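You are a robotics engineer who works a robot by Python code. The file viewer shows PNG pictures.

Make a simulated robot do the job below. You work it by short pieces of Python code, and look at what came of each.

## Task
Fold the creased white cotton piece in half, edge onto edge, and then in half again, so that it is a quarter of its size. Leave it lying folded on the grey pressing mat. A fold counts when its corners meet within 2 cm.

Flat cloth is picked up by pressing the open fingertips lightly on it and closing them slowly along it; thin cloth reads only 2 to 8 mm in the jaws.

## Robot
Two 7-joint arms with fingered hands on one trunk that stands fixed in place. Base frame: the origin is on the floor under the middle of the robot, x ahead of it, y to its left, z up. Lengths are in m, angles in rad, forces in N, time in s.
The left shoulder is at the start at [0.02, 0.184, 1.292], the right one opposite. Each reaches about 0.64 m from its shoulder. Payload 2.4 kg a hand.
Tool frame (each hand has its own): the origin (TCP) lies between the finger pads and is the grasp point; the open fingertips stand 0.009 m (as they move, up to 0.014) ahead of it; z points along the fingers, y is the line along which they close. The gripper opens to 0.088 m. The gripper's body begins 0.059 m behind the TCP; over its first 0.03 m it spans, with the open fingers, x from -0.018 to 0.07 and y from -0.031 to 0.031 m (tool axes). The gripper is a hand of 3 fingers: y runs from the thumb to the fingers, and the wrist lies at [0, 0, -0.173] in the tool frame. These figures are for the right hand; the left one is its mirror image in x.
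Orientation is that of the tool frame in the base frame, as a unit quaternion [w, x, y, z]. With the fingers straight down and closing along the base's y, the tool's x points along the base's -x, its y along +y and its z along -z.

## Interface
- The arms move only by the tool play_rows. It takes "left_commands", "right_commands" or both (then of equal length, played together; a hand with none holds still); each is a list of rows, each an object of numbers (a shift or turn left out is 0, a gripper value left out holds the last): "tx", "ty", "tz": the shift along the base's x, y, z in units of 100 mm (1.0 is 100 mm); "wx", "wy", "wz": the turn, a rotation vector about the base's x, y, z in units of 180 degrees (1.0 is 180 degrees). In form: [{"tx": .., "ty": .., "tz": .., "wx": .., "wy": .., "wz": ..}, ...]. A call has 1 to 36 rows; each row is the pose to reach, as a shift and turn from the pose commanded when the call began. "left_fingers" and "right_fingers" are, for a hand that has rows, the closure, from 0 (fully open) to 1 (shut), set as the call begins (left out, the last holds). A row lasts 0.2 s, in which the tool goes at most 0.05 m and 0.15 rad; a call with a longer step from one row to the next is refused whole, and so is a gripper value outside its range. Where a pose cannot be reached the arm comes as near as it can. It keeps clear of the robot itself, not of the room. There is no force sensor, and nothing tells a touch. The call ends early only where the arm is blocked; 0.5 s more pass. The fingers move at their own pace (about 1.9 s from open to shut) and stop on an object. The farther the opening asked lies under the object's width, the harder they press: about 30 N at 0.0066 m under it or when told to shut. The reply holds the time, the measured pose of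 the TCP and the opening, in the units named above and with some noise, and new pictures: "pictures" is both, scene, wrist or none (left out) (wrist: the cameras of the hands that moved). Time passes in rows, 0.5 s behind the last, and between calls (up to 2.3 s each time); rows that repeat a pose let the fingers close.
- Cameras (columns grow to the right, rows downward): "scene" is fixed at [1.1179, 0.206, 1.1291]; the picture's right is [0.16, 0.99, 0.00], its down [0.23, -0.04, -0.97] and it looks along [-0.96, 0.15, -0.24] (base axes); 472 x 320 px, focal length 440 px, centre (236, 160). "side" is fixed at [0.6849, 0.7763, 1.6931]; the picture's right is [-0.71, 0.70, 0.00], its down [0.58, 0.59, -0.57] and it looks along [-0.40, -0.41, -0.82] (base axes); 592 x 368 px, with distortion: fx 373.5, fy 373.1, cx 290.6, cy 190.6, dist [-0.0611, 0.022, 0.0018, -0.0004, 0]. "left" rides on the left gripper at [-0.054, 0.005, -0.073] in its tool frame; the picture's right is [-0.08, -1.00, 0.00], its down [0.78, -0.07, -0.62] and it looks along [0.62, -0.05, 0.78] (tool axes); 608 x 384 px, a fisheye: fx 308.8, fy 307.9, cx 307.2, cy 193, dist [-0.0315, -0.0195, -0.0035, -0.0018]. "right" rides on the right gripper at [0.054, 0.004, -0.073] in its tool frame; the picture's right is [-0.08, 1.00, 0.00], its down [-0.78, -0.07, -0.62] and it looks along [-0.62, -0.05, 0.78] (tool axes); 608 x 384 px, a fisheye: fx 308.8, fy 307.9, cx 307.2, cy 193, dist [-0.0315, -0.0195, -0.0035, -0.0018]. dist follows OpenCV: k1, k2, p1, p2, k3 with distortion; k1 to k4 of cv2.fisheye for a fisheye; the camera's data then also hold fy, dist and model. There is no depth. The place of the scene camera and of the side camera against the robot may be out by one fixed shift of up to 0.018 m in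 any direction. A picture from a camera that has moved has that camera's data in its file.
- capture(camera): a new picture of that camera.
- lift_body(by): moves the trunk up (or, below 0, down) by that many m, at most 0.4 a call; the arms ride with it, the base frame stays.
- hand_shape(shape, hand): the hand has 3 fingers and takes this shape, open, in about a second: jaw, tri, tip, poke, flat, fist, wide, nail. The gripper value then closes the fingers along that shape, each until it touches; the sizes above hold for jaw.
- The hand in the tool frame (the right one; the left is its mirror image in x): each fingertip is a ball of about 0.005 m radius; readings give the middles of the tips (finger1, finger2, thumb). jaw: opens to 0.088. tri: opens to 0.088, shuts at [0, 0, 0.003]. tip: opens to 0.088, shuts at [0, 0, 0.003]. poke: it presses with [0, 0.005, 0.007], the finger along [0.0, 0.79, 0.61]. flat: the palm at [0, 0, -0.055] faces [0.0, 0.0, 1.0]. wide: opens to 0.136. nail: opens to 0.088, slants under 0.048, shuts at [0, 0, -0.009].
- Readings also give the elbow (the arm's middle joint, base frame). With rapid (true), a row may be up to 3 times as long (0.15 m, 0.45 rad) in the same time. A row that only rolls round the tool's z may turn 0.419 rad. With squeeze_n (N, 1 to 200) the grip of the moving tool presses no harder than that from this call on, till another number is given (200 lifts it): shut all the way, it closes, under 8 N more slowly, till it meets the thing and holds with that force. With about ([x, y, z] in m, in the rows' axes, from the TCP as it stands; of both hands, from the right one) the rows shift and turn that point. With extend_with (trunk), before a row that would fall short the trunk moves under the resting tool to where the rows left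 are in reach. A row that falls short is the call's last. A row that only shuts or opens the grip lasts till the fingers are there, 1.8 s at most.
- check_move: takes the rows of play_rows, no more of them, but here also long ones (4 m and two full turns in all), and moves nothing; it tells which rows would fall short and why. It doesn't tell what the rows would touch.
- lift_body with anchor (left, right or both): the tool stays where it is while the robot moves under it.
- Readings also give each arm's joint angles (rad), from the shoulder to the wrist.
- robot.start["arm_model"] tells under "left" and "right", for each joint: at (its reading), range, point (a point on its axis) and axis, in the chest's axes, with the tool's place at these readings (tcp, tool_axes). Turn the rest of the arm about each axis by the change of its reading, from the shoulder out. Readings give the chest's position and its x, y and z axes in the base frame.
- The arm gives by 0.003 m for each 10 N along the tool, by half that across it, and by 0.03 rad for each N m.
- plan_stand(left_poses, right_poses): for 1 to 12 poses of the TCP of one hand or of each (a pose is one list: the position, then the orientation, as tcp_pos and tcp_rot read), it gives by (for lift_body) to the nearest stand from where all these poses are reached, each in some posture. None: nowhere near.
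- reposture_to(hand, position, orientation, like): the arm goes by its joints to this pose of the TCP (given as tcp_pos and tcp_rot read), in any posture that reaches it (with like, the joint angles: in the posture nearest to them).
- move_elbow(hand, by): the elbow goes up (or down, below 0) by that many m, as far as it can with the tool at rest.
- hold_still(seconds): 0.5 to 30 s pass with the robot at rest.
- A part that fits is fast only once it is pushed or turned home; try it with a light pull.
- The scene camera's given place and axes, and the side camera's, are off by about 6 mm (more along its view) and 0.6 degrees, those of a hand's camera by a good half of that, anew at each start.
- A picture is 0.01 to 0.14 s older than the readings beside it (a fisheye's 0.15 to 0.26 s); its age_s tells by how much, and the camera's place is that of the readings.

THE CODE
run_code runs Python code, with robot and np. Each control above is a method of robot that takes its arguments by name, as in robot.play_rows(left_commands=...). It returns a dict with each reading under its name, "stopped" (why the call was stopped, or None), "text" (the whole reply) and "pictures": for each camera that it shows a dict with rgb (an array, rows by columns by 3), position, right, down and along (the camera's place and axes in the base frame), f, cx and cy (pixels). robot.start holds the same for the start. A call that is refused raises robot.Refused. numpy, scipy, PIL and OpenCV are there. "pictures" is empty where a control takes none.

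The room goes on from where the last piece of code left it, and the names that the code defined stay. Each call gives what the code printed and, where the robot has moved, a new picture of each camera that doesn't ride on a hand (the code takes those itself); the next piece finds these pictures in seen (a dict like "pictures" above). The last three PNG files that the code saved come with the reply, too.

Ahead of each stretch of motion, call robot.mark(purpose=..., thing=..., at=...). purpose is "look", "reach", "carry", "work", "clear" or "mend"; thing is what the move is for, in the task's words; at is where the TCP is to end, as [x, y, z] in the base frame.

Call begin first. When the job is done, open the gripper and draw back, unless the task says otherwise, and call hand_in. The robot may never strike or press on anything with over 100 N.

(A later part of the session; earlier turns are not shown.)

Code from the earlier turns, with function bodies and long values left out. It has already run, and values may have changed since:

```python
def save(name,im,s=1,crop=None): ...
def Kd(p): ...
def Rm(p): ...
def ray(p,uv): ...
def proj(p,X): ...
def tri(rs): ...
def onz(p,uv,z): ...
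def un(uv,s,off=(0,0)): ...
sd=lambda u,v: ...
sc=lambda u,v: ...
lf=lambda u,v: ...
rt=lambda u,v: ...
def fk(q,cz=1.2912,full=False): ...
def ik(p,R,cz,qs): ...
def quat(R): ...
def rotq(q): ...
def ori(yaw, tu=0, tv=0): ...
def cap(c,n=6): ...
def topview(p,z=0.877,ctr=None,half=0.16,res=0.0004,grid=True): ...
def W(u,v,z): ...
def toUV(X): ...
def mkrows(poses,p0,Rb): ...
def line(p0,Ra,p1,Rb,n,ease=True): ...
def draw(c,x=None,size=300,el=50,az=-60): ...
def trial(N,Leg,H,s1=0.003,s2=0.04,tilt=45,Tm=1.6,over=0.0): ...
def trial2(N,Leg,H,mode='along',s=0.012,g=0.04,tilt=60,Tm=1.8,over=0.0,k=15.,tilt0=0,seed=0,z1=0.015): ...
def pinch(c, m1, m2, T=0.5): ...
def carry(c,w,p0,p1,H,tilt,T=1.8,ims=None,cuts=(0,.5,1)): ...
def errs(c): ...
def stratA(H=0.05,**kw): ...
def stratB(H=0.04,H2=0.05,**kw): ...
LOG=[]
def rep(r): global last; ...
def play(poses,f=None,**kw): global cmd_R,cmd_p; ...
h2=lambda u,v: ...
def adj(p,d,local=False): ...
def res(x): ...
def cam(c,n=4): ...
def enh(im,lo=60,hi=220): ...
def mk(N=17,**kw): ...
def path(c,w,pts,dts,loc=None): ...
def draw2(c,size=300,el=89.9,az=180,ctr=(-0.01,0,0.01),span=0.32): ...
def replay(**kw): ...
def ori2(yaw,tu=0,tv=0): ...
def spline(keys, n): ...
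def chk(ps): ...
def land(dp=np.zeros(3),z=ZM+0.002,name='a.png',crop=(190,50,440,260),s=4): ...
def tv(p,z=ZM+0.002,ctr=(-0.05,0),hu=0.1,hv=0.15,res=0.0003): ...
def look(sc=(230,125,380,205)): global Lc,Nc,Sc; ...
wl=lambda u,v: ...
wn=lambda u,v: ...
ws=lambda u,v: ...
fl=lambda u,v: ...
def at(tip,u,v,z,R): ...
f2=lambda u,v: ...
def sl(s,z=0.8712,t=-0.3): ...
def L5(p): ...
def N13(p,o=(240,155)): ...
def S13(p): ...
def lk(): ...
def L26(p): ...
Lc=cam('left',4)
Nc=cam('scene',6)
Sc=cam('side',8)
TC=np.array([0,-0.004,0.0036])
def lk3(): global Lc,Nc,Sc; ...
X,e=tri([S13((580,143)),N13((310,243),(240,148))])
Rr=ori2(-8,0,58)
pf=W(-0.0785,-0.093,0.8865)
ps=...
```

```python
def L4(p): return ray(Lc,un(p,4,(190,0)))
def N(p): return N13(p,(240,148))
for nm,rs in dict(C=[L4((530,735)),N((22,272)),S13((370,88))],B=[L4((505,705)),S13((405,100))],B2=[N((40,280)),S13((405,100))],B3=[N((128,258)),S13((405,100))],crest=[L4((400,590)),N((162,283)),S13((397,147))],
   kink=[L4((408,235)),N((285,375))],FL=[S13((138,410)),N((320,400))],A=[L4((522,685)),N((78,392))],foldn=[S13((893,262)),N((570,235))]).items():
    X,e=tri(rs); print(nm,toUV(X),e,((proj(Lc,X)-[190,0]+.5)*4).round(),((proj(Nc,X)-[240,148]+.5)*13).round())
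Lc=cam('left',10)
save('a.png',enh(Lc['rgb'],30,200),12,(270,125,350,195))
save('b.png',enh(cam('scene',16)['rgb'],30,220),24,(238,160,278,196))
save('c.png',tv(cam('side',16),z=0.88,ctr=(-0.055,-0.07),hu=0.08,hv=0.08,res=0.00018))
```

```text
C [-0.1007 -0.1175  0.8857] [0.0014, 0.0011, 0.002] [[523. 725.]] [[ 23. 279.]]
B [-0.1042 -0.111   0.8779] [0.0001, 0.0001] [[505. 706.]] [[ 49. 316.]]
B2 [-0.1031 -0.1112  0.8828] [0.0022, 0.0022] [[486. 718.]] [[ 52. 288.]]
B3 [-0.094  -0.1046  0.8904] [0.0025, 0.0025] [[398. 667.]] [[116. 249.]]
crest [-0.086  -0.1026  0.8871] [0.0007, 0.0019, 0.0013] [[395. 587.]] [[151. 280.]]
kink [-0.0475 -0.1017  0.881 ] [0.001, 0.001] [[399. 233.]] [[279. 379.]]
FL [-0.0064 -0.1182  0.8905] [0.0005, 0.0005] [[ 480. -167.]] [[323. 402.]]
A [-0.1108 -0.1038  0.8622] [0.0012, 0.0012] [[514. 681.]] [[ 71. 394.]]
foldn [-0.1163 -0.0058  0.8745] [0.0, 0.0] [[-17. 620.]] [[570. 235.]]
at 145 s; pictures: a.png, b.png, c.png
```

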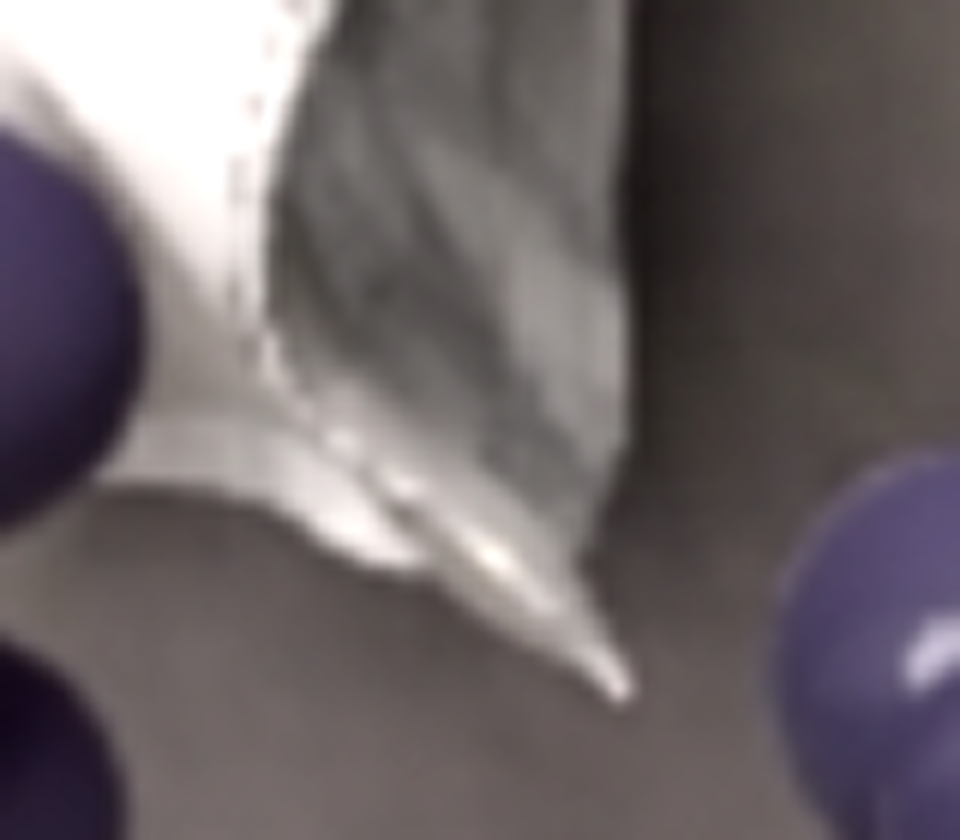

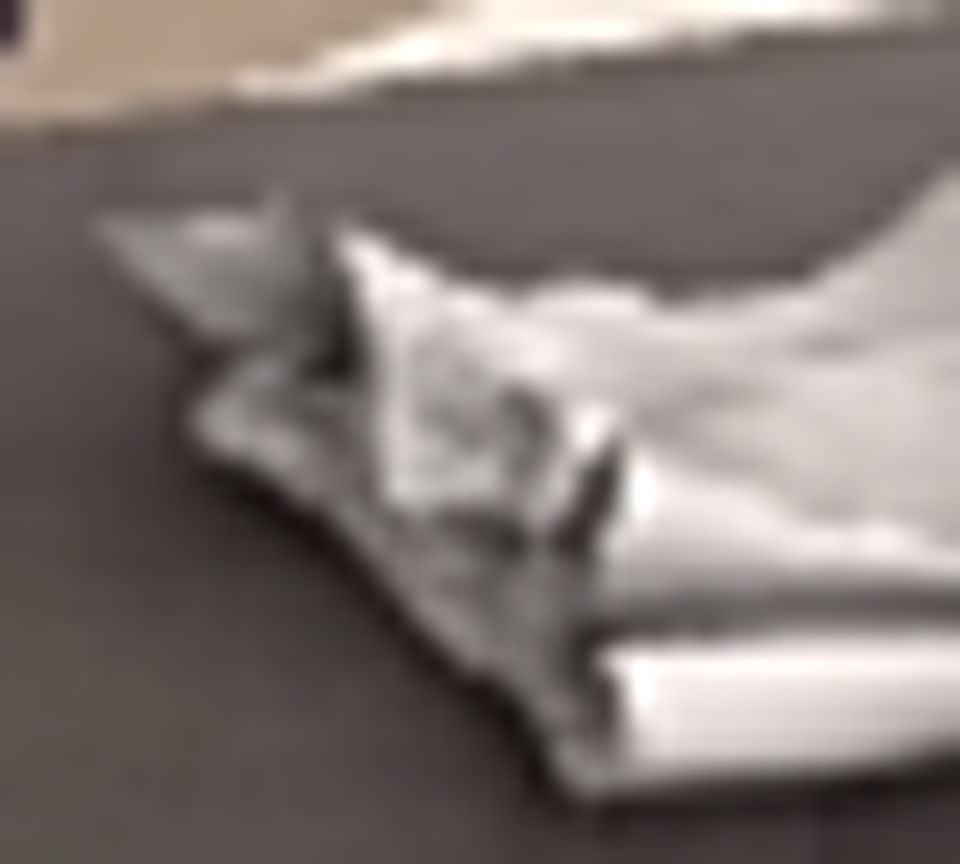

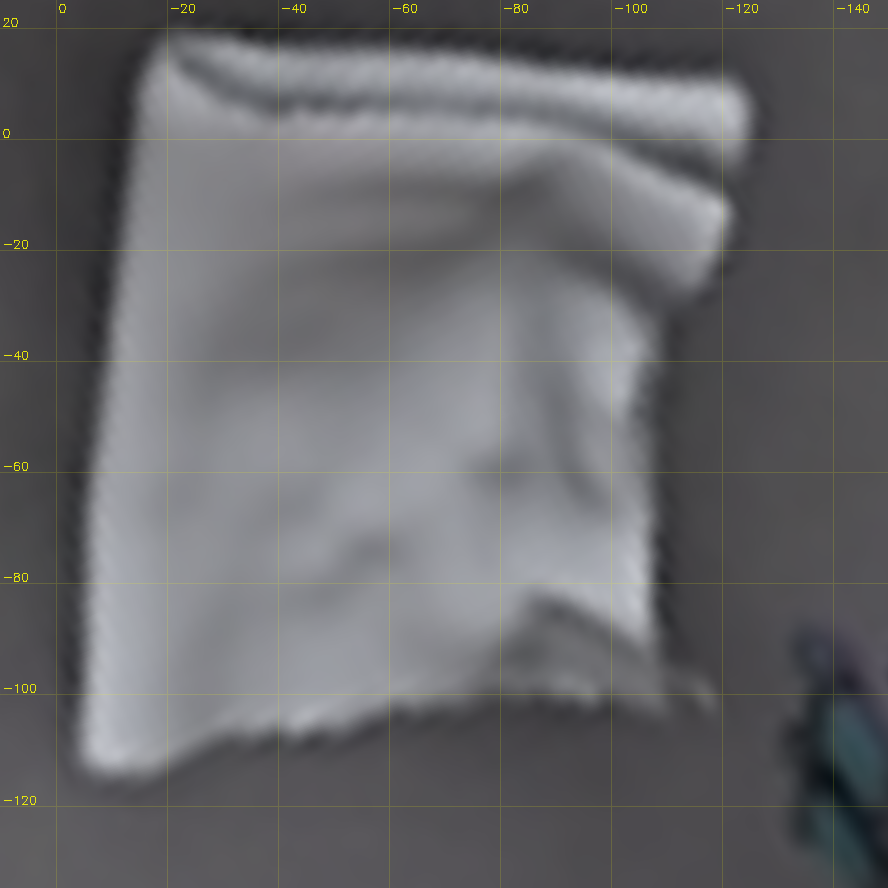

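```python
Rq=ori2(-93,0,0.3)
robot.mark(purpose='work',thing='white cotton piece',at=[float(x) for x in W(-0.053,-0.103,0.873)])
ps=spline([(W(-0.064,-0.118,0.925),ori2(-45,0,12)),(W(-0.053,-0.103,0.908),Rq)],14)
if chk(ps): play(ps,f=0.2)
lk3(); land(z=0.882,crop=(90,30,520,330),s=2.4)
```

```text
every row is in reach
left fingertips at the last pose, as now bent (base frame): [[0.331, 0.371, 0.906], [0.327, 0.387, 0.905], [0.303, 0.372, 0.905]]
t 148.1 stop None uvz [-0.0535 -0.1027  0.9077] err mm [-0.6  0.1 -0.3] rot err [-0.002 -0.002 -0.003] open 0.0692
 tips tool [[-0.0084, 0.0399, 0.0041], [0.0086, 0.0399, 0.0041], [-0.0008, -0.0416, 0.003]] tips uvz [[-0.0141, -0.1133, 0.9039], [-0.0132, -0.0963, 0.9039], [-0.0951, -0.1012, 0.9044]]
 q [2.046, 1.283, 0.805, 1.63, 1.686, 1.251, -2.608] elbow [0.1062, 0.4083, 1.1468] chest [-0.0005, 0.0001, 1.1241]
at 148 s; pictures: scene, side, b.png, c.png, a.png
```

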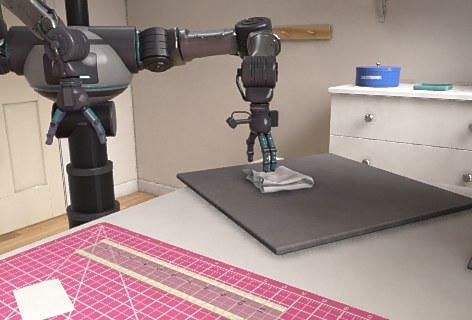

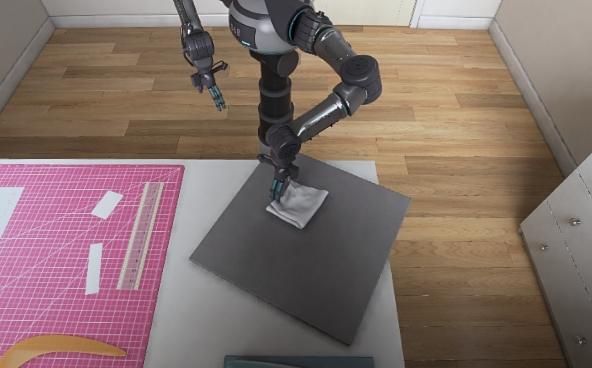

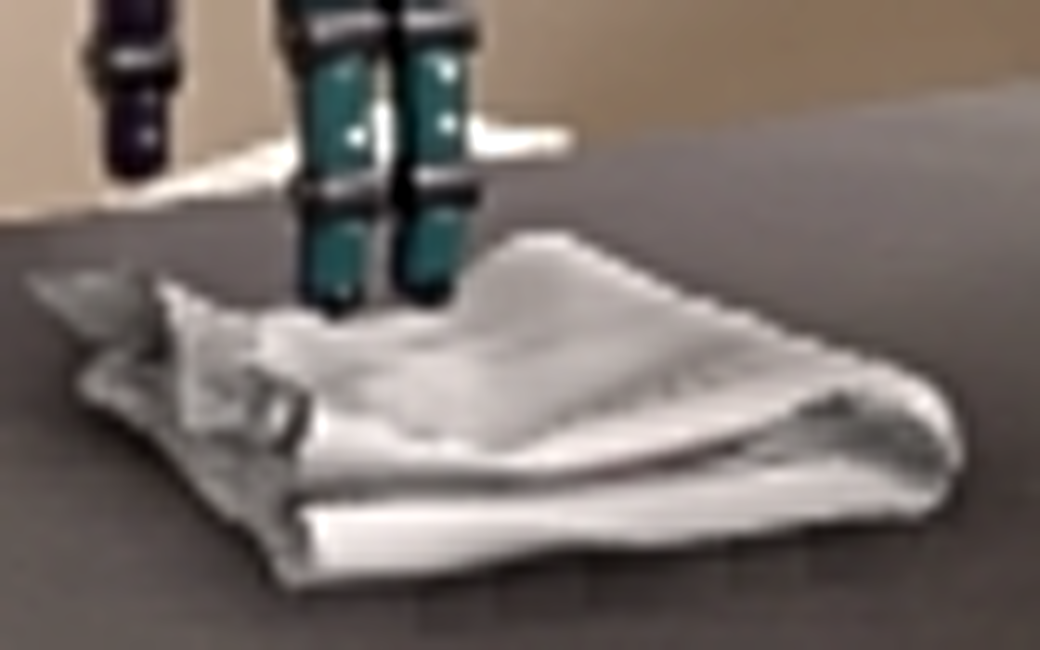

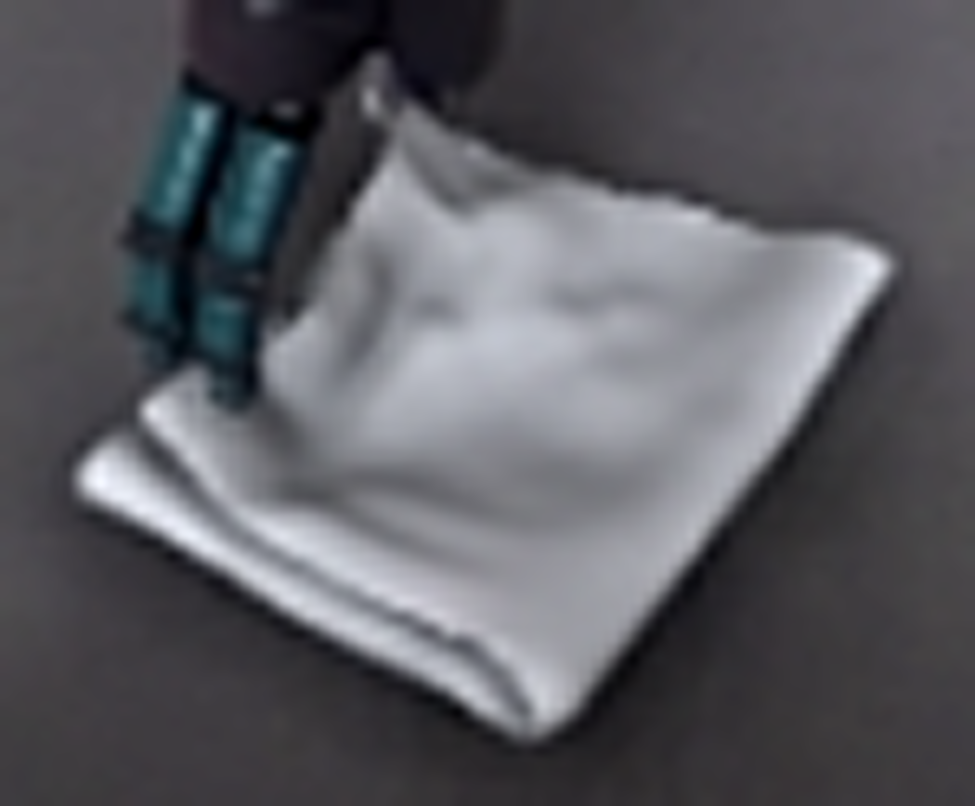

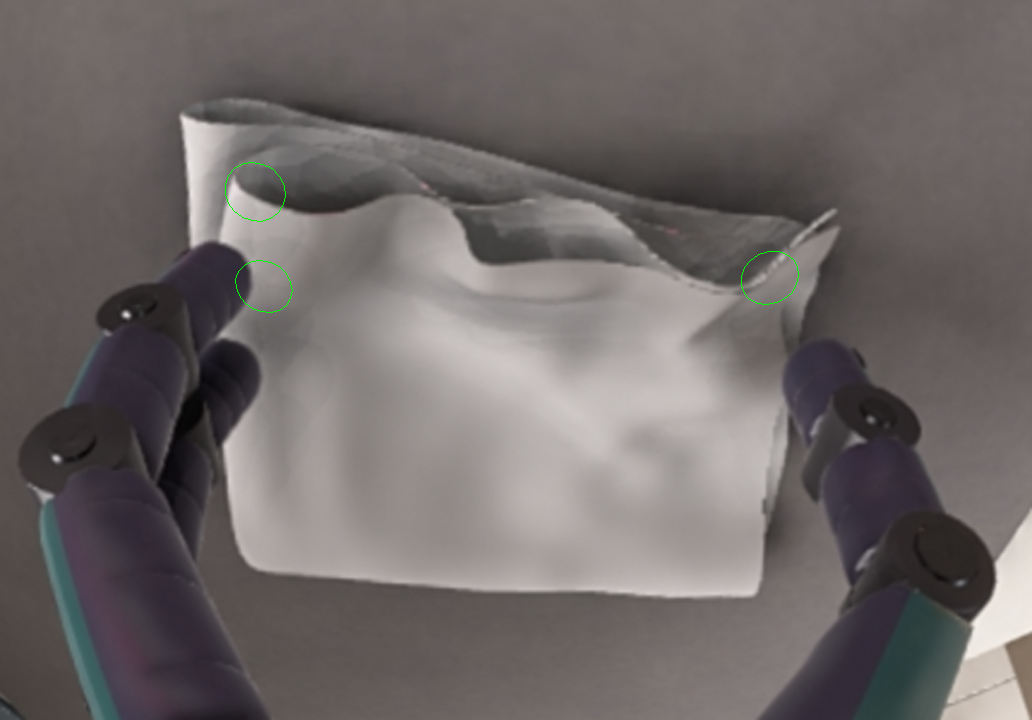

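```python
def Lx(p): return ray(Lc,un(p,2.4,(90,30)))
for nm,rs in dict(C=[Lx((836,209)),N((22,272))],B=[Lx((839,228)),S13((405,100))],FL=[Lx((232,175)),N((318,400))],FR=[Lx((180,115)),S13((75,480))]).items():
    X,e=tri(rs); print(nm,toUV(X),e)
play([(W(-0.052,-0.1005,0.899),Rq),(W(-0.0515,-0.100,0.890),Rq),(W(-0.0515,-0.100,0.882),Rq),(W(-0.0515,-0.100,0.876),Rq),(W(-0.0515,-0.100,0.8728),Rq)])
lk3(); save('a.png',enh(Lc['rgb'],30,220),2.4,(70,0,540,300))
```

```text
C [-0.1014 -0.1168  0.8866] [0.0003, 0.0003]
B [-0.105  -0.1106  0.8791] [0.0013, 0.0013]
FL [-0.0125 -0.1171  0.8882] [0.0017, 0.0017]
FR [ 0.003  -0.1256  0.8719] [0.002, 0.002]
t 149.6 stop None uvz [-0.0507 -0.0995  0.873 ] err mm [0.6 0.7 0.2] rot err [-0.001 -0.001 -0.001] open 0.0692
 tips tool [[-0.0084, 0.0399, 0.0041], [0.0086, 0.0399, 0.0041], [-0.0008, -0.0416, 0.003]] tips uvz [[-0.0113, -0.1101, 0.8691], [-0.0104, -0.0931, 0.8691], [-0.0923, -0.0981, 0.8698]]
 q [1.937, 1.243, 0.775, 1.576, 1.693, 1.119, -2.623] elbow [0.1137, 0.4045, 1.1405] chest [-0.0005, 0.0001, 1.1241]
at 150 s; pictures: scene, side, b.png, c.png, a.png
```

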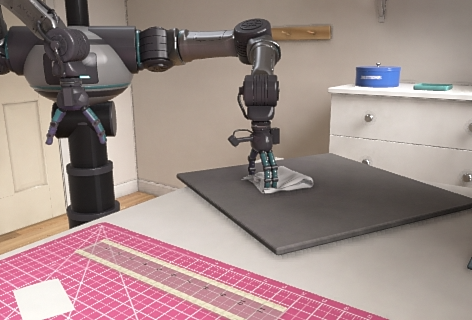

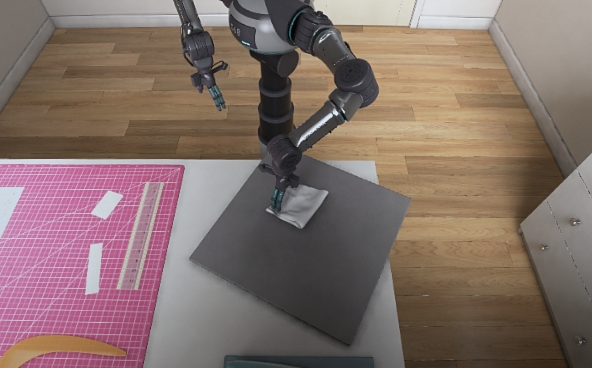

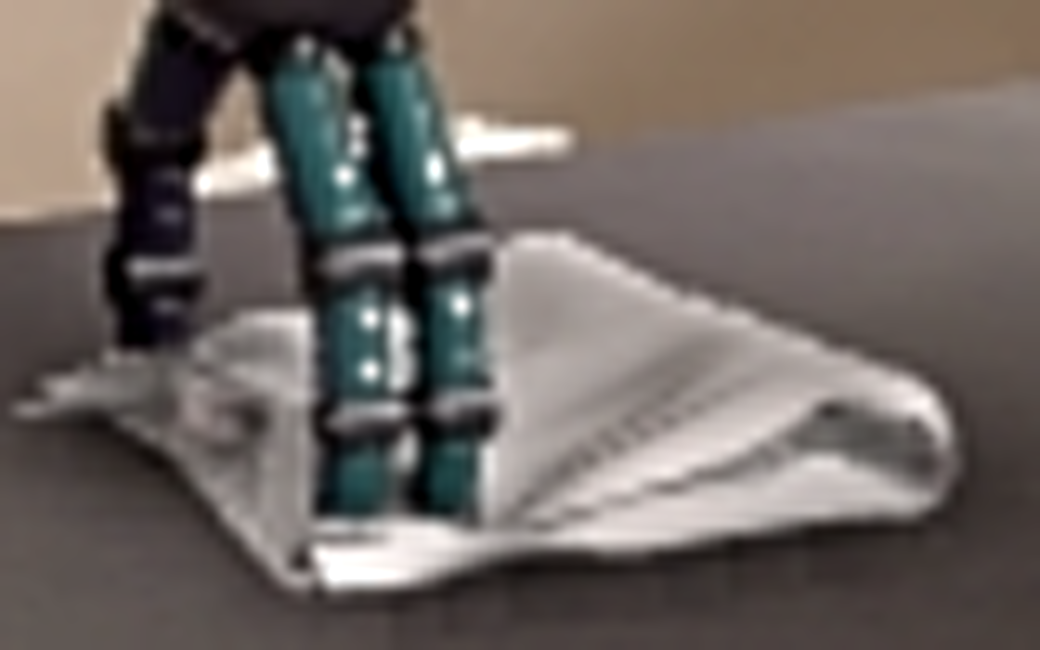

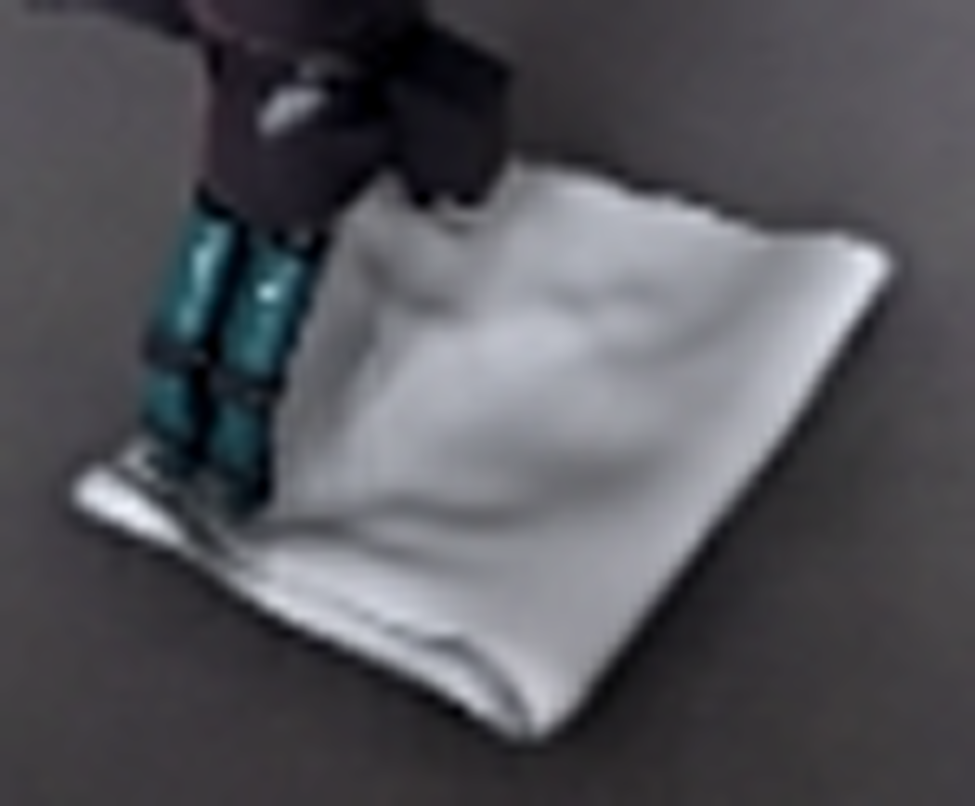

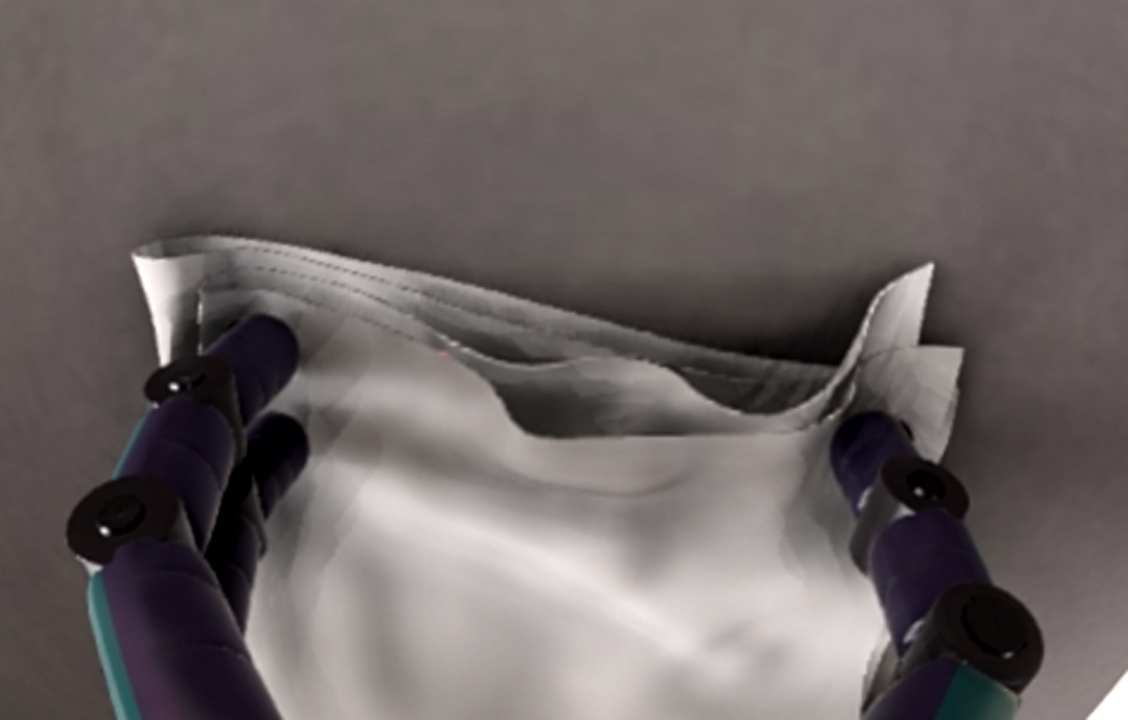

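```python
def Ly(p): return ray(Lc,un(p,2.4,(70,0)))
def Lz(p,z): return toUV(onz(Lc,un(p,2.4,(70,0)),z))
X,e=tri([Ly((934,262)),N((12,408))]); print('C',toUV(X),e)
X,e=tri([Ly((963,348)),N((40,383))]); print('B',toUV(X),e)
for nm,p in dict(C=(934,262),B=(963,348),FL=(202,290),FR=(132,253),L1=(800,363),L2=(760,380)).items(): print(nm,Lz(p,0.864),Lz(p,0.868),Lz(p,0.872))
save('a.png',enh(Lc['rgb'],20,200),8,(370,95,490,205))
```

```text
C [-0.0966 -0.1232  0.8663] [0.0014, 0.0014]
B [-0.105  -0.1127  0.8667] [0.0003, 0.0003]
C [-0.0984 -0.1237  0.864 ] [-0.0961 -0.1251  0.868 ] [-0.0938 -0.1266  0.872 ]
B [-0.107  -0.1116  0.864 ] [-0.1042 -0.1137  0.868 ] [-0.1015 -0.1157  0.872 ]
FL [-0.0038 -0.1159  0.864 ] [-0.0061 -0.1177  0.868 ] [-0.0084 -0.1195  0.872 ]
FR [ 0.0065 -0.1221  0.864 ] [ 0.0036 -0.1237  0.868 ] [ 0.0008 -0.1252  0.872 ]
L1 [-0.0828 -0.107   0.864 ] [-0.0813 -0.1092  0.868 ] [-0.0797 -0.1115  0.872 ]
L2 [-0.0778 -0.104   0.864 ] [-0.0765 -0.1064  0.868 ] [-0.0752 -0.1088  0.872 ]
at 150 s; pictures: a.png
```

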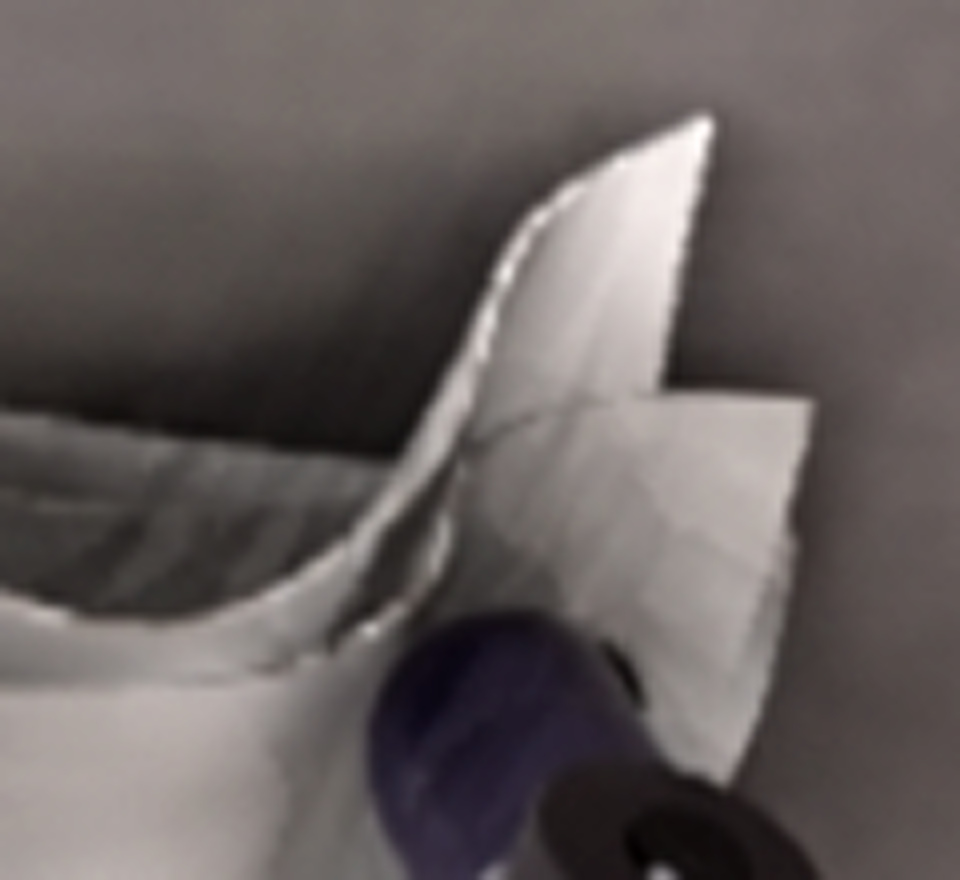

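```python
ps=[(W(-0.0515,-0.100+0.0035*a,0.8724),ori2(-93-4.6*a,0,0.5)) for a in (0.25,0.5,0.75,1.0)]
play(ps,f=0.10)
lk3(); save('a.png',enh(Lc['rgb'],30,220),2.4,(70,0,540,300))
```

```text
t 150.9 stop None uvz [-0.0501 -0.0969  0.8718] err mm [ 1.4  0.1 -0.6] rot err [-0.001  0.     0.001] open 0.0791
 tips tool [[-0.0078, 0.0451, 0.0046], [0.0085, 0.044, 0.0037], [-0.0001, -0.0457, 0.0016]] tips uvz [[-0.0064, -0.1105, 0.8676], [-0.0054, -0.0942, 0.8685], [-0.0955, -0.091, 0.8698]]
 q [1.932, 1.246, 0.775, 1.564, 1.696, 1.115, -2.716] elbow [0.111, 0.4099, 1.1361] chest [-0.0005, 0.0001, 1.1241]
at 151 s; pictures: scene, side, b.png, c.png, a.png
```

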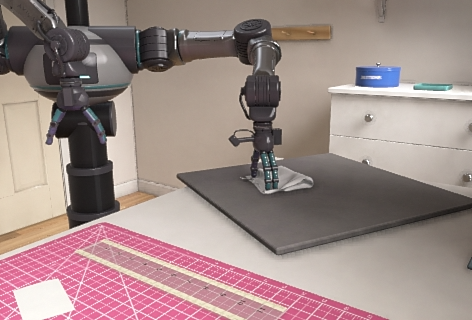

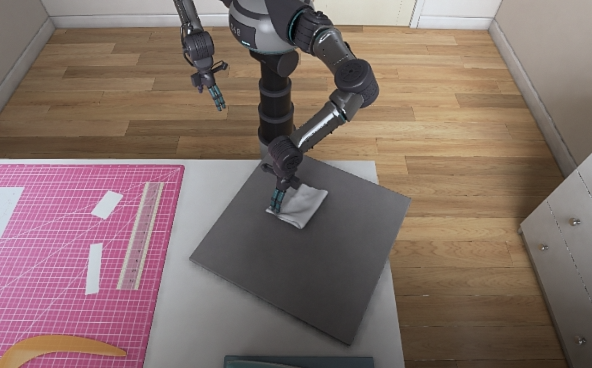

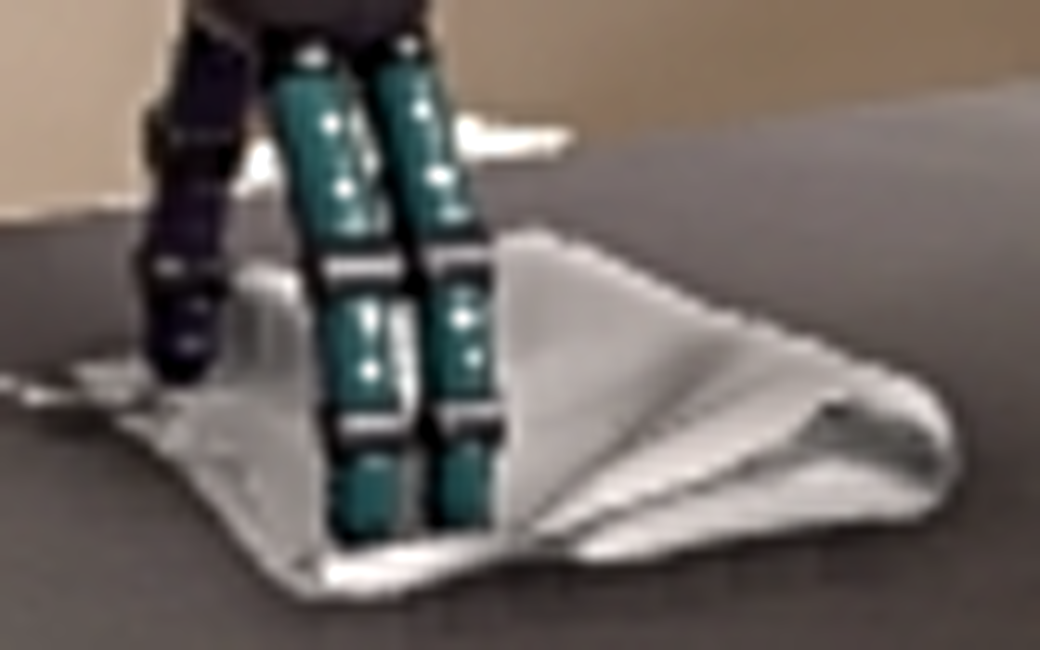

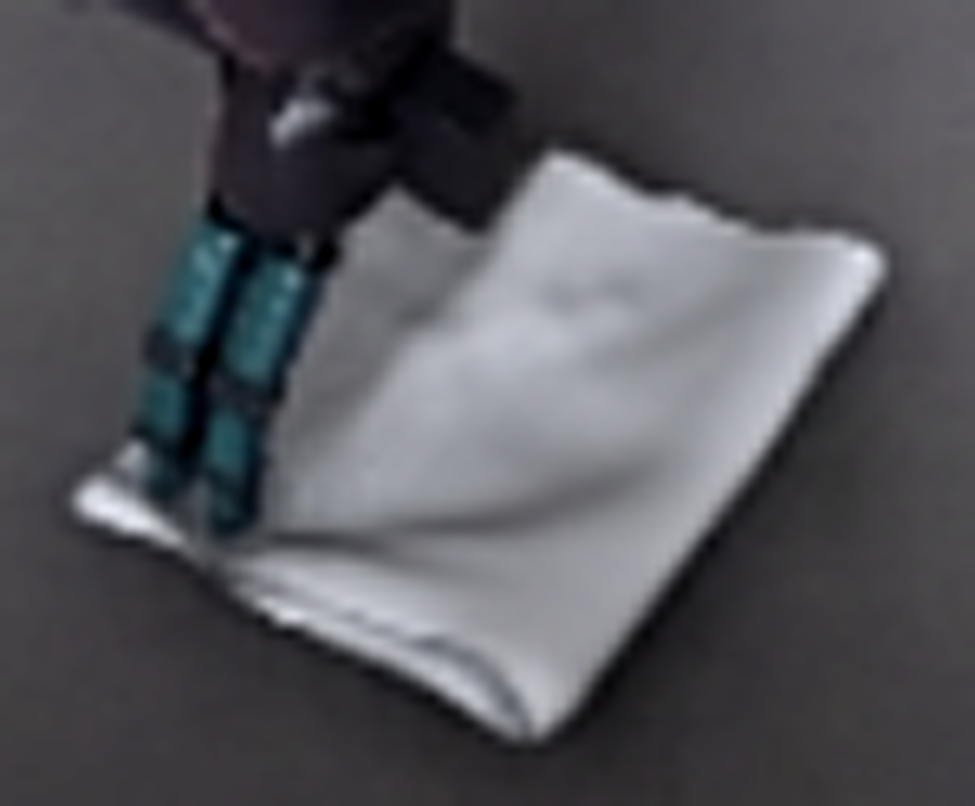

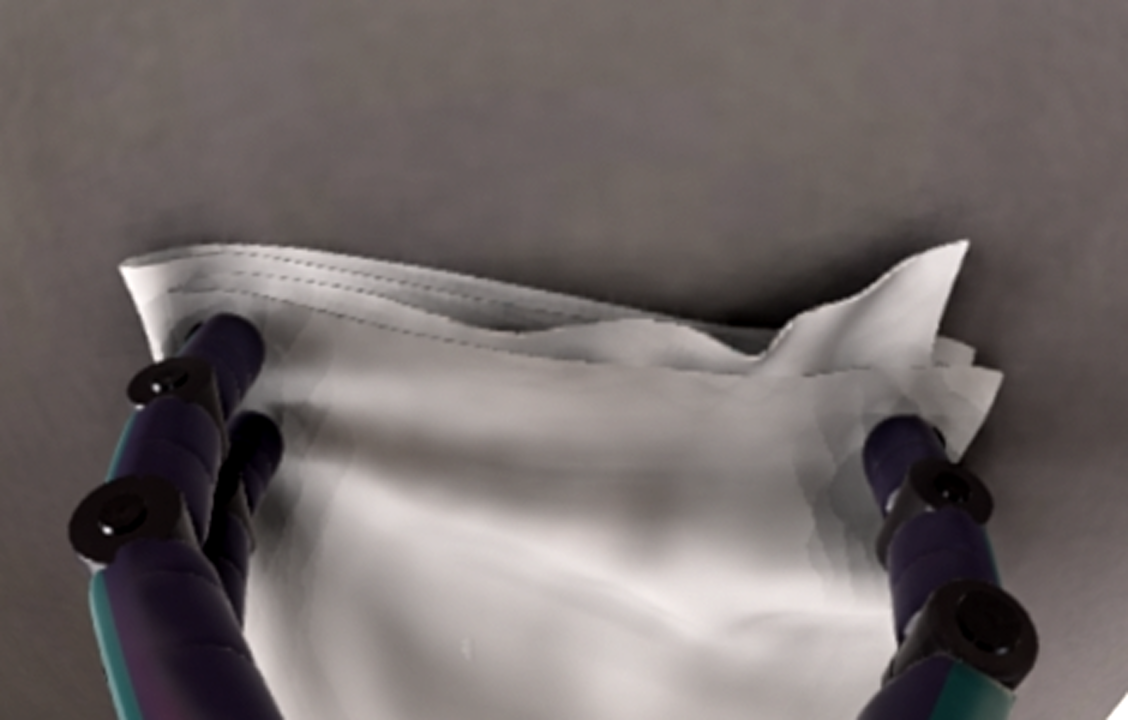

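```python
Rq2=ori2(-95,0,0.5)
play([(W(-0.0515,-0.0965,0.877),ori2(-97.6,0,0.5)),(W(-0.0515,-0.098,0.888),ori2(-97,0,0.5)),(W(-0.0515,-0.102,0.900),ori2(-94,0,0.5)),(W(-0.0515,-0.105,0.905),ori2(-92,0,0.5))])
lk3(); save('a.png',enh(Lc['rgb'],30,220),3,(130,20,480,290))
```

```text
t 152.1 stop None uvz [-0.051  -0.1041  0.9045] err mm [ 0.2  1.1 -0.5] rot err [-0.003  0.001 -0.002] open 0.0785
 tips tool [[-0.0078, 0.0451, 0.0046], [0.0076, 0.0451, 0.0034], [0.0002, -0.0459, 0.0034]] tips uvz [[-0.0062, -0.1135, 0.9002], [-0.0056, -0.0981, 0.9014], [-0.0968, -0.1022, 0.9008]]
 q [2.039, 1.265, 0.796, 1.618, 1.695, 1.234, -2.587] elbow [0.1077, 0.4085, 1.1476] chest [-0.0004, 0.0001, 1.1241]
at 152 s; pictures: scene, side, b.png, c.png, a.png
```

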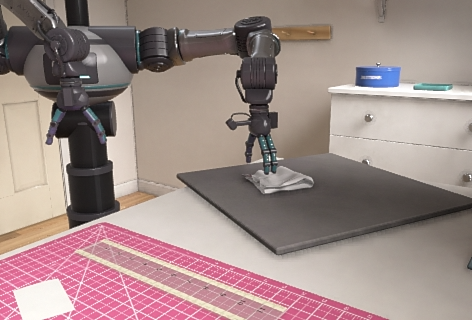

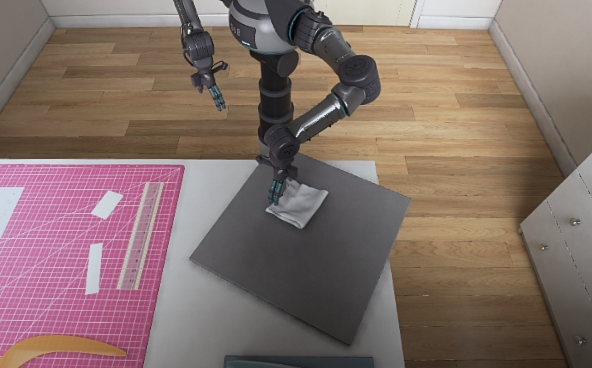

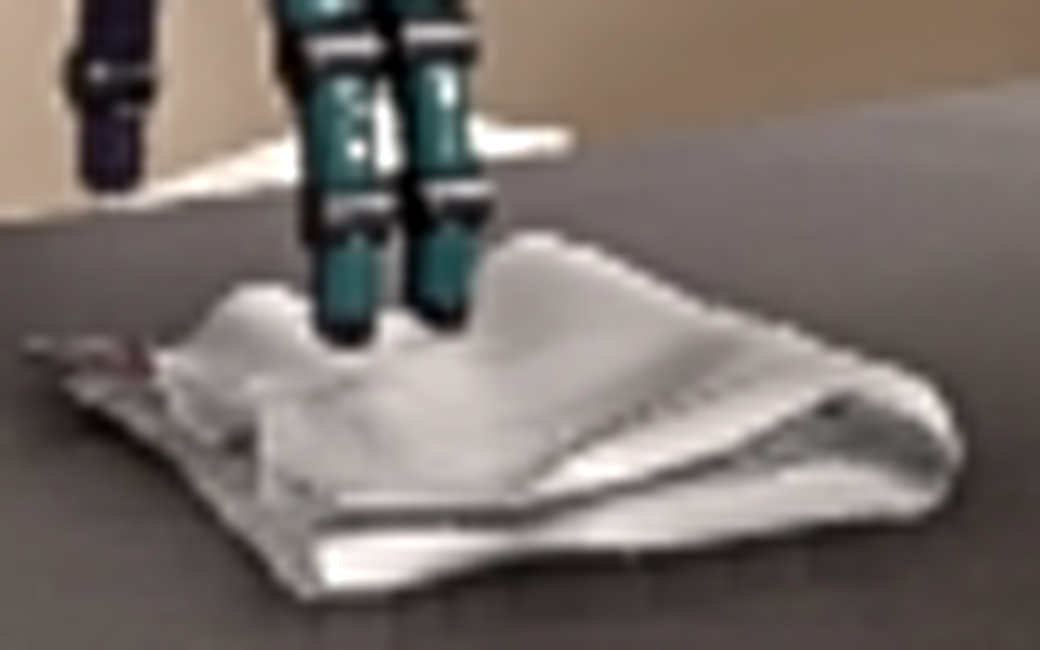

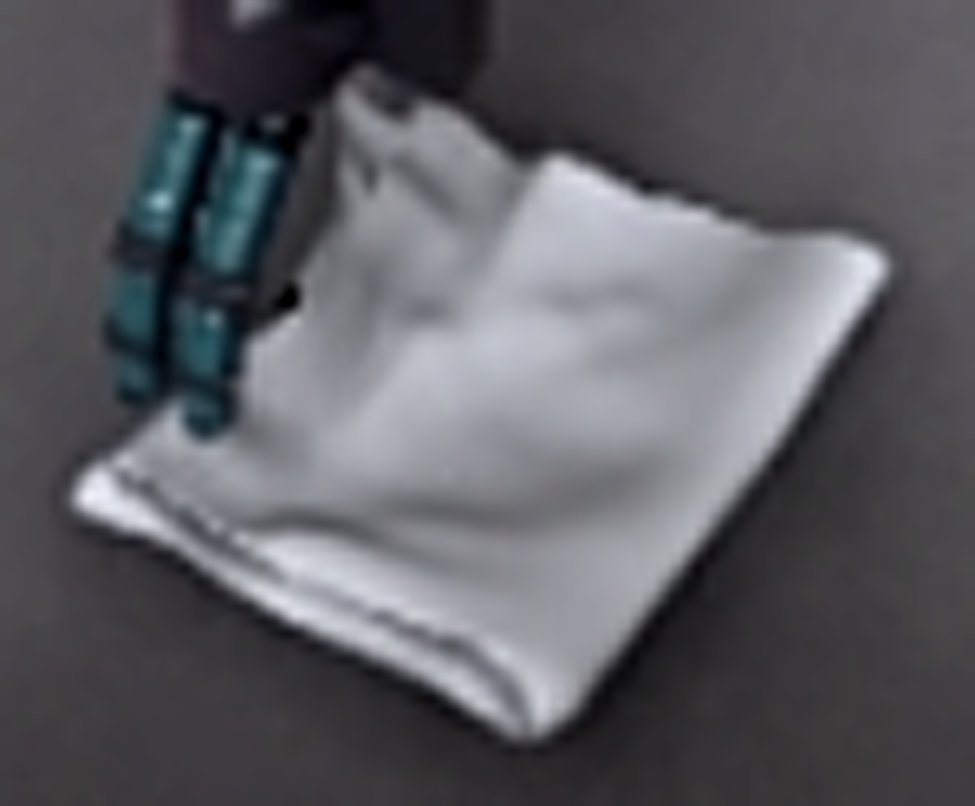

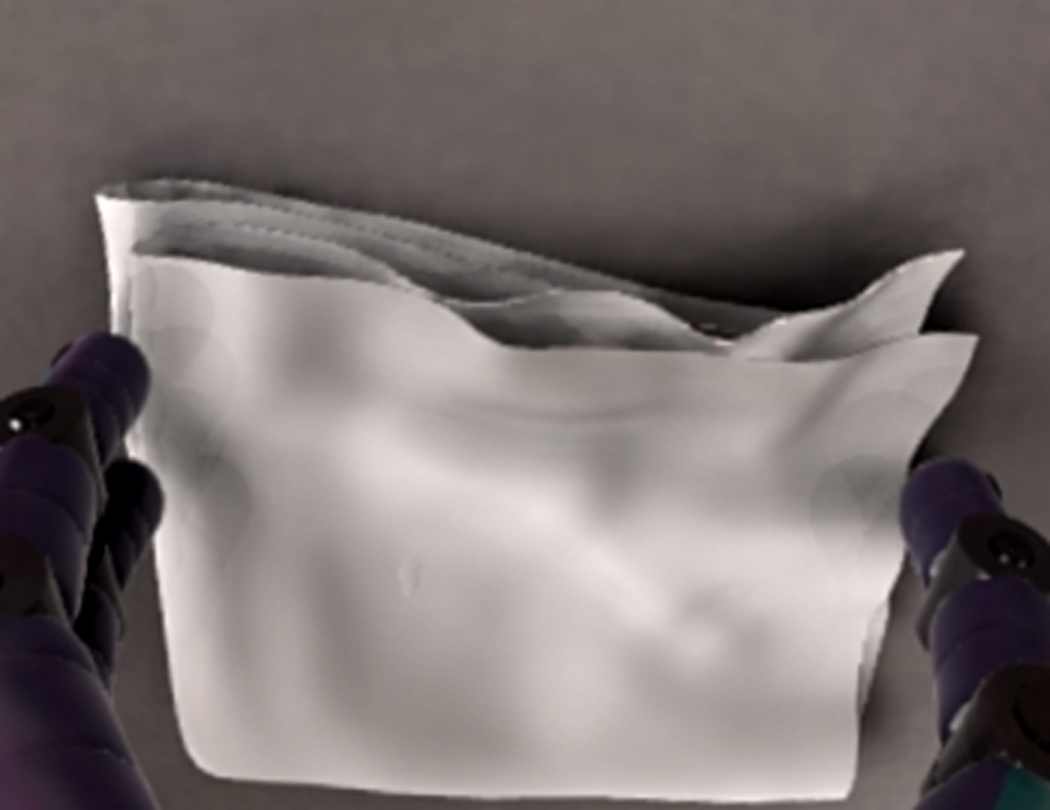

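```python
def L3(p): return ray(Lc,un(p,3,(130,20)))
for nm,rs in dict(C=[L3((964,249)),N((15,345))],B=[L3((979,336)),S13((440,100))],B2=[L3((979,336)),N((75,345))],FL=[L3((132,250)),N((335,505)),S13((118,462))],FR=[L3((95,195)),N((320,560)),S13((72,497))],crest=[L3((730,345)),N((152,357))],arch=[S13((555,155)),N((260,290))]).items():
    X,e=tri(rs); print(nm,toUV(X),e,((proj(Nc,X)-[240,148]+.5)*13).round(),((proj(Sc,X)-[260,172]+.5)*13).round())
for z in (0.87,0.874,0.878): print(toUV(onz(Lc,un((979,336),3,(130,20)),z)))
save('b.png',enh(cam('scene',16)['rgb'],30,220),24,(238,164,278,198))
```

```text
C [-0.1063 -0.1197  0.8735] [0.0032, 0.0032] [[ -5. 347.]] [[373.  91.]]
B [-0.1157 -0.1082  0.8678] [0.0012, 0.0012] [[ 32. 357.]] [[443.  96.]]
B2 [-0.1152 -0.1047  0.8688] [0.0037, 0.0037] [[ 53. 349.]] [[457. 101.]]
FL [-0.0016 -0.1187  0.8769] [0.0017, 0.0004, 0.0016] [[337. 503.]] [[126. 463.]]
FR [ 0.0059 -0.1249  0.8713] [0.0021, 0.0007, 0.0019] [[325. 562.]] [[ 82. 494.]]
crest [-0.0773 -0.107   0.8774] [0.0001, 0.0001] [[153. 357.]] [[361. 204.]]
arch [-0.1035 -0.0752  0.8788] [0.0023, 0.0023] [[249. 282.]] [[559. 166.]]
[-0.1157 -0.1088  0.87  ]
[-0.1133 -0.1106  0.874 ]
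[-0.1109 -0.1124  0.878 ]
at 152 s; pictures: b.png
```

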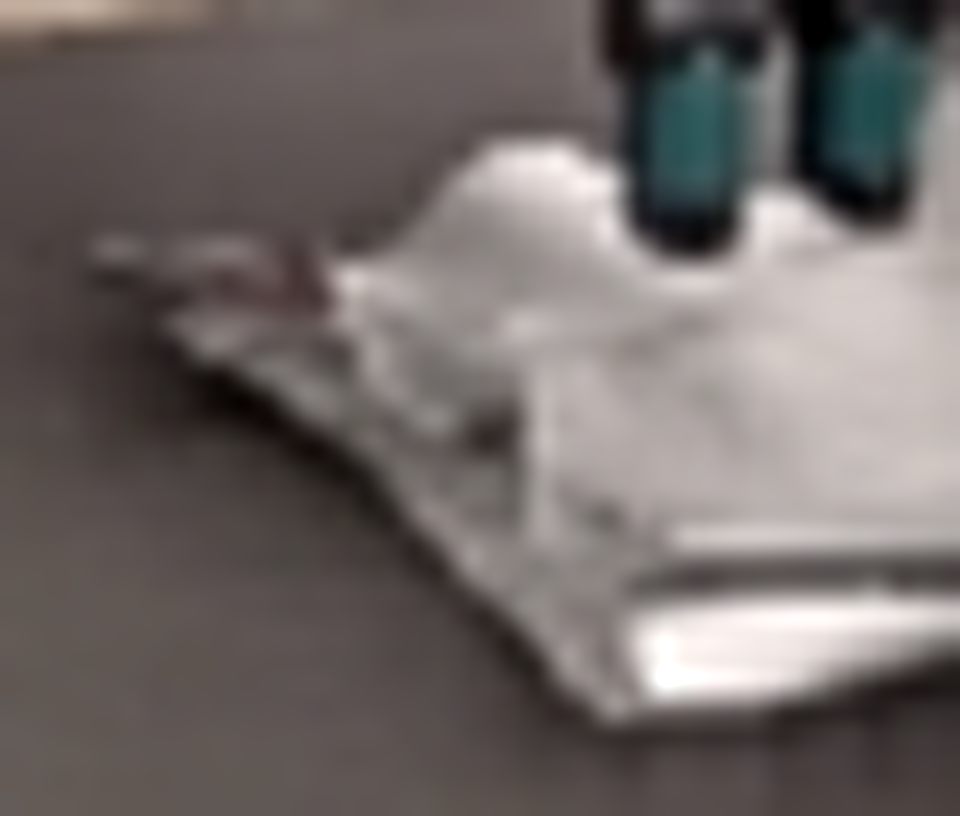

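```python
import re,ast
def pose_at(t):
    best=None
    for s in LOG:
        m=re.search(r'time_s: ([0-9.]+)',s)
        if m and abs(float(m.group(1))-t)<0.15:
            best=(np.array(ast.literal_eval(re.search(r'left_tcp_pos: (.*)',s).group(1))),rotq(ast.literal_eval(re.search(r'left_tcp_rot: (.*)',s).group(1))))
    return best
p0=np.array(last['left_tcp_pos']); R0_=rotq(last['left_tcp_rot'])
def ray_old(t,px):
    p,R=pose_at(t); o,d=ray(Lc,px); return p+R@R0_.T@(o-p0),R@R0_.T@d
def oz(r,z): o,d=r; return toUV(o+d*(z-o[2])/d[2])
for nm,r in dict(A121=ray_old(121.1,un((812,341),1.6)),D121=ray_old(121.1,un((795,322),1.6)),A118=ray_old(118.4,un((914,425),1.6)),D118=ray_old(118.4,un((902,407),1.6)),
    x151=ray_old(150.9,un((975,350),2.4,(70,0))),y151=ray_old(150.9,un((940,338),2.4,(70,0))),C151=ray_old(150.9,un((968,240),2.4,(70,0))),B151=ray_old(150.9,un((1002,372),2.4,(70,0))),L1_151=ray_old(150.9,un((770,327),2.4,(70,0))),L2_151=ray_old(150.9,un((740,332),2.4,(70,0)))).items():
    print(nm,oz(r,0.8635),oz(r,0.867),oz(r,0.871))
X,e=tri([ray_old(121.1,un((795,322),1.6)),ray(Nc,un((160,145),14,(240,165)))]); print('D',toUV(X),e)
X,e=tri([ray_old(121.1,un((812,341),1.6)),ray(Nc,un((72,185),14,(240,165)))]); print('A',toUV(X),e)
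```

```text
A121 [-0.1096 -0.1073  0.8635] [-0.1068 -0.1041  0.867 ] [-0.1035 -0.1004  0.871 ]
D121 [-0.1006 -0.0932  0.8635] [-0.098  -0.0904  0.867 ] [-0.0951 -0.0871  0.871 ]
A118 [-0.12   -0.1214  0.8635] [-0.1149 -0.1132  0.867 ] [-0.1091 -0.1038  0.871 ]
D118 [-0.1051 -0.0953  0.8635] [-0.1006 -0.0882  0.867 ] [-0.0955 -0.08    0.871 ]
x151 [-0.1096 -0.1038  0.8635] [-0.1073 -0.1057  0.867 ] [-0.1046 -0.108   0.871 ]
y151 [-0.1032 -0.1055  0.8635] [-0.1012 -0.1074  0.867 ] [-0.0988 -0.1096  0.871 ]
C151 [-0.1045 -0.1203  0.8635] [-0.1024 -0.1216  0.867 ] [-0.0999 -0.1231  0.871 ]
B151 [-0.1156 -0.1002  0.8635] [-0.113  -0.1024  0.867 ] [-0.1101 -0.1048  0.871 ]
L1_151 [-0.0781 -0.1066  0.8635] [-0.0771 -0.1084  0.867 ] [-0.076  -0.1106  0.871 ]
L2_151 [-0.0742 -0.1058  0.8635] [-0.0734 -0.1077  0.867 ] [-0.0724 -0.1099  0.871 ]
D [-0.1006 -0.093   0.8674] [0.0028, 0.0028]
A [-0.1085 -0.1061  0.8639] [0.0007, 0.0007]
at 152 s; pictures: none, as the robot has not moved
```

```python
sp=ray(Nc,un((160,145),14,(240,165))); sp105=ray(Nc,un((125,303),6,(230,125))); sp145=ray(Nc,un((130,357),13,(240,148)))
for nm,r,s in [('121 corner',ray_old(121.1,un((811,340),1.6)),sp),('121 notch',ray_old(121.1,un((795,322),1.6)),sp),('118 notch',ray_old(118.4,un((902,407),1.6)),sp),('118 corner',ray_old(118.4,un((914,425),1.6)),sp),
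   ('117 notch',ray_old(116.9,un((920,403),1.6)),sp),('105 corner',ray_old(105.0,un((856,377),1.6)),sp105),('105 notch',ray_old(105.0,un((815,352),1.6)),sp105),('141',ray_old(140.5,un((615,637),2.6,(100,0))),sp)]:
    X,e=tri([r,s]); print(nm,toUV(X),e)
for a,b in [((902,407),(795,322)),((914,425),(811,340))]:
    X,e=tri([ray_old(118.4,un(a,1.6)),ray_old(121.1,un(b,1.6))]); print(toUV(X),e,((proj(Nc,X)-[240,165]+.5)*14).round())
print([oz(ray_old(140.5,un((615,637),2.6,(100,0))),z) for z in (0.864,0.87,0.875,0.88)])
print([oz(sp,z) for z in (0.866,0.868,0.87,0.872)])
```

```text
121 corner [-0.1002 -0.0966  0.8719] [0.0019, 0.0019]
121 notch [-0.1006 -0.093   0.8674] [0.0028, 0.0028]
118 notch [-0.1039 -0.0925  0.8669] [0.002, 0.002]
118 corner [-0.1028 -0.0949  0.8721] [0.0027, 0.0027]
117 notch [-0.1014 -0.0938  0.8675] [0.0021, 0.0021]
105 corner [-0.1048 -0.0959  0.8719] [0.0035, 0.0035]
105 notch [-0.11   -0.0897  0.864 ] [0.0027, 0.0027]
141 [-0.1394 -0.0745  0.8566] [0.0007, 0.0007]
[-0.1012 -0.0918  0.865 ] [0.0015, 0.0015] [[178. 174.]]
[-0.103  -0.0971  0.8735] [0.0018, 0.0018] [[140. 120.]]
[array([-0.1294, -0.0847,  0.864 ]), array([-0.1216, -0.0921,  0.87  ]), array([-0.1151, -0.0983,  0.875 ]), array([-0.1086, -0.1045,  0.88  ])]
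[array([-0.1126, -0.0886,  0.866 ]), array([-0.1066, -0.0918,  0.868 ]), array([-0.1005, -0.0951,  0.87  ]), array([-0.0945, -0.0984,  0.872 ])]
at 152 s; pictures: none, as the robot has not moved
```

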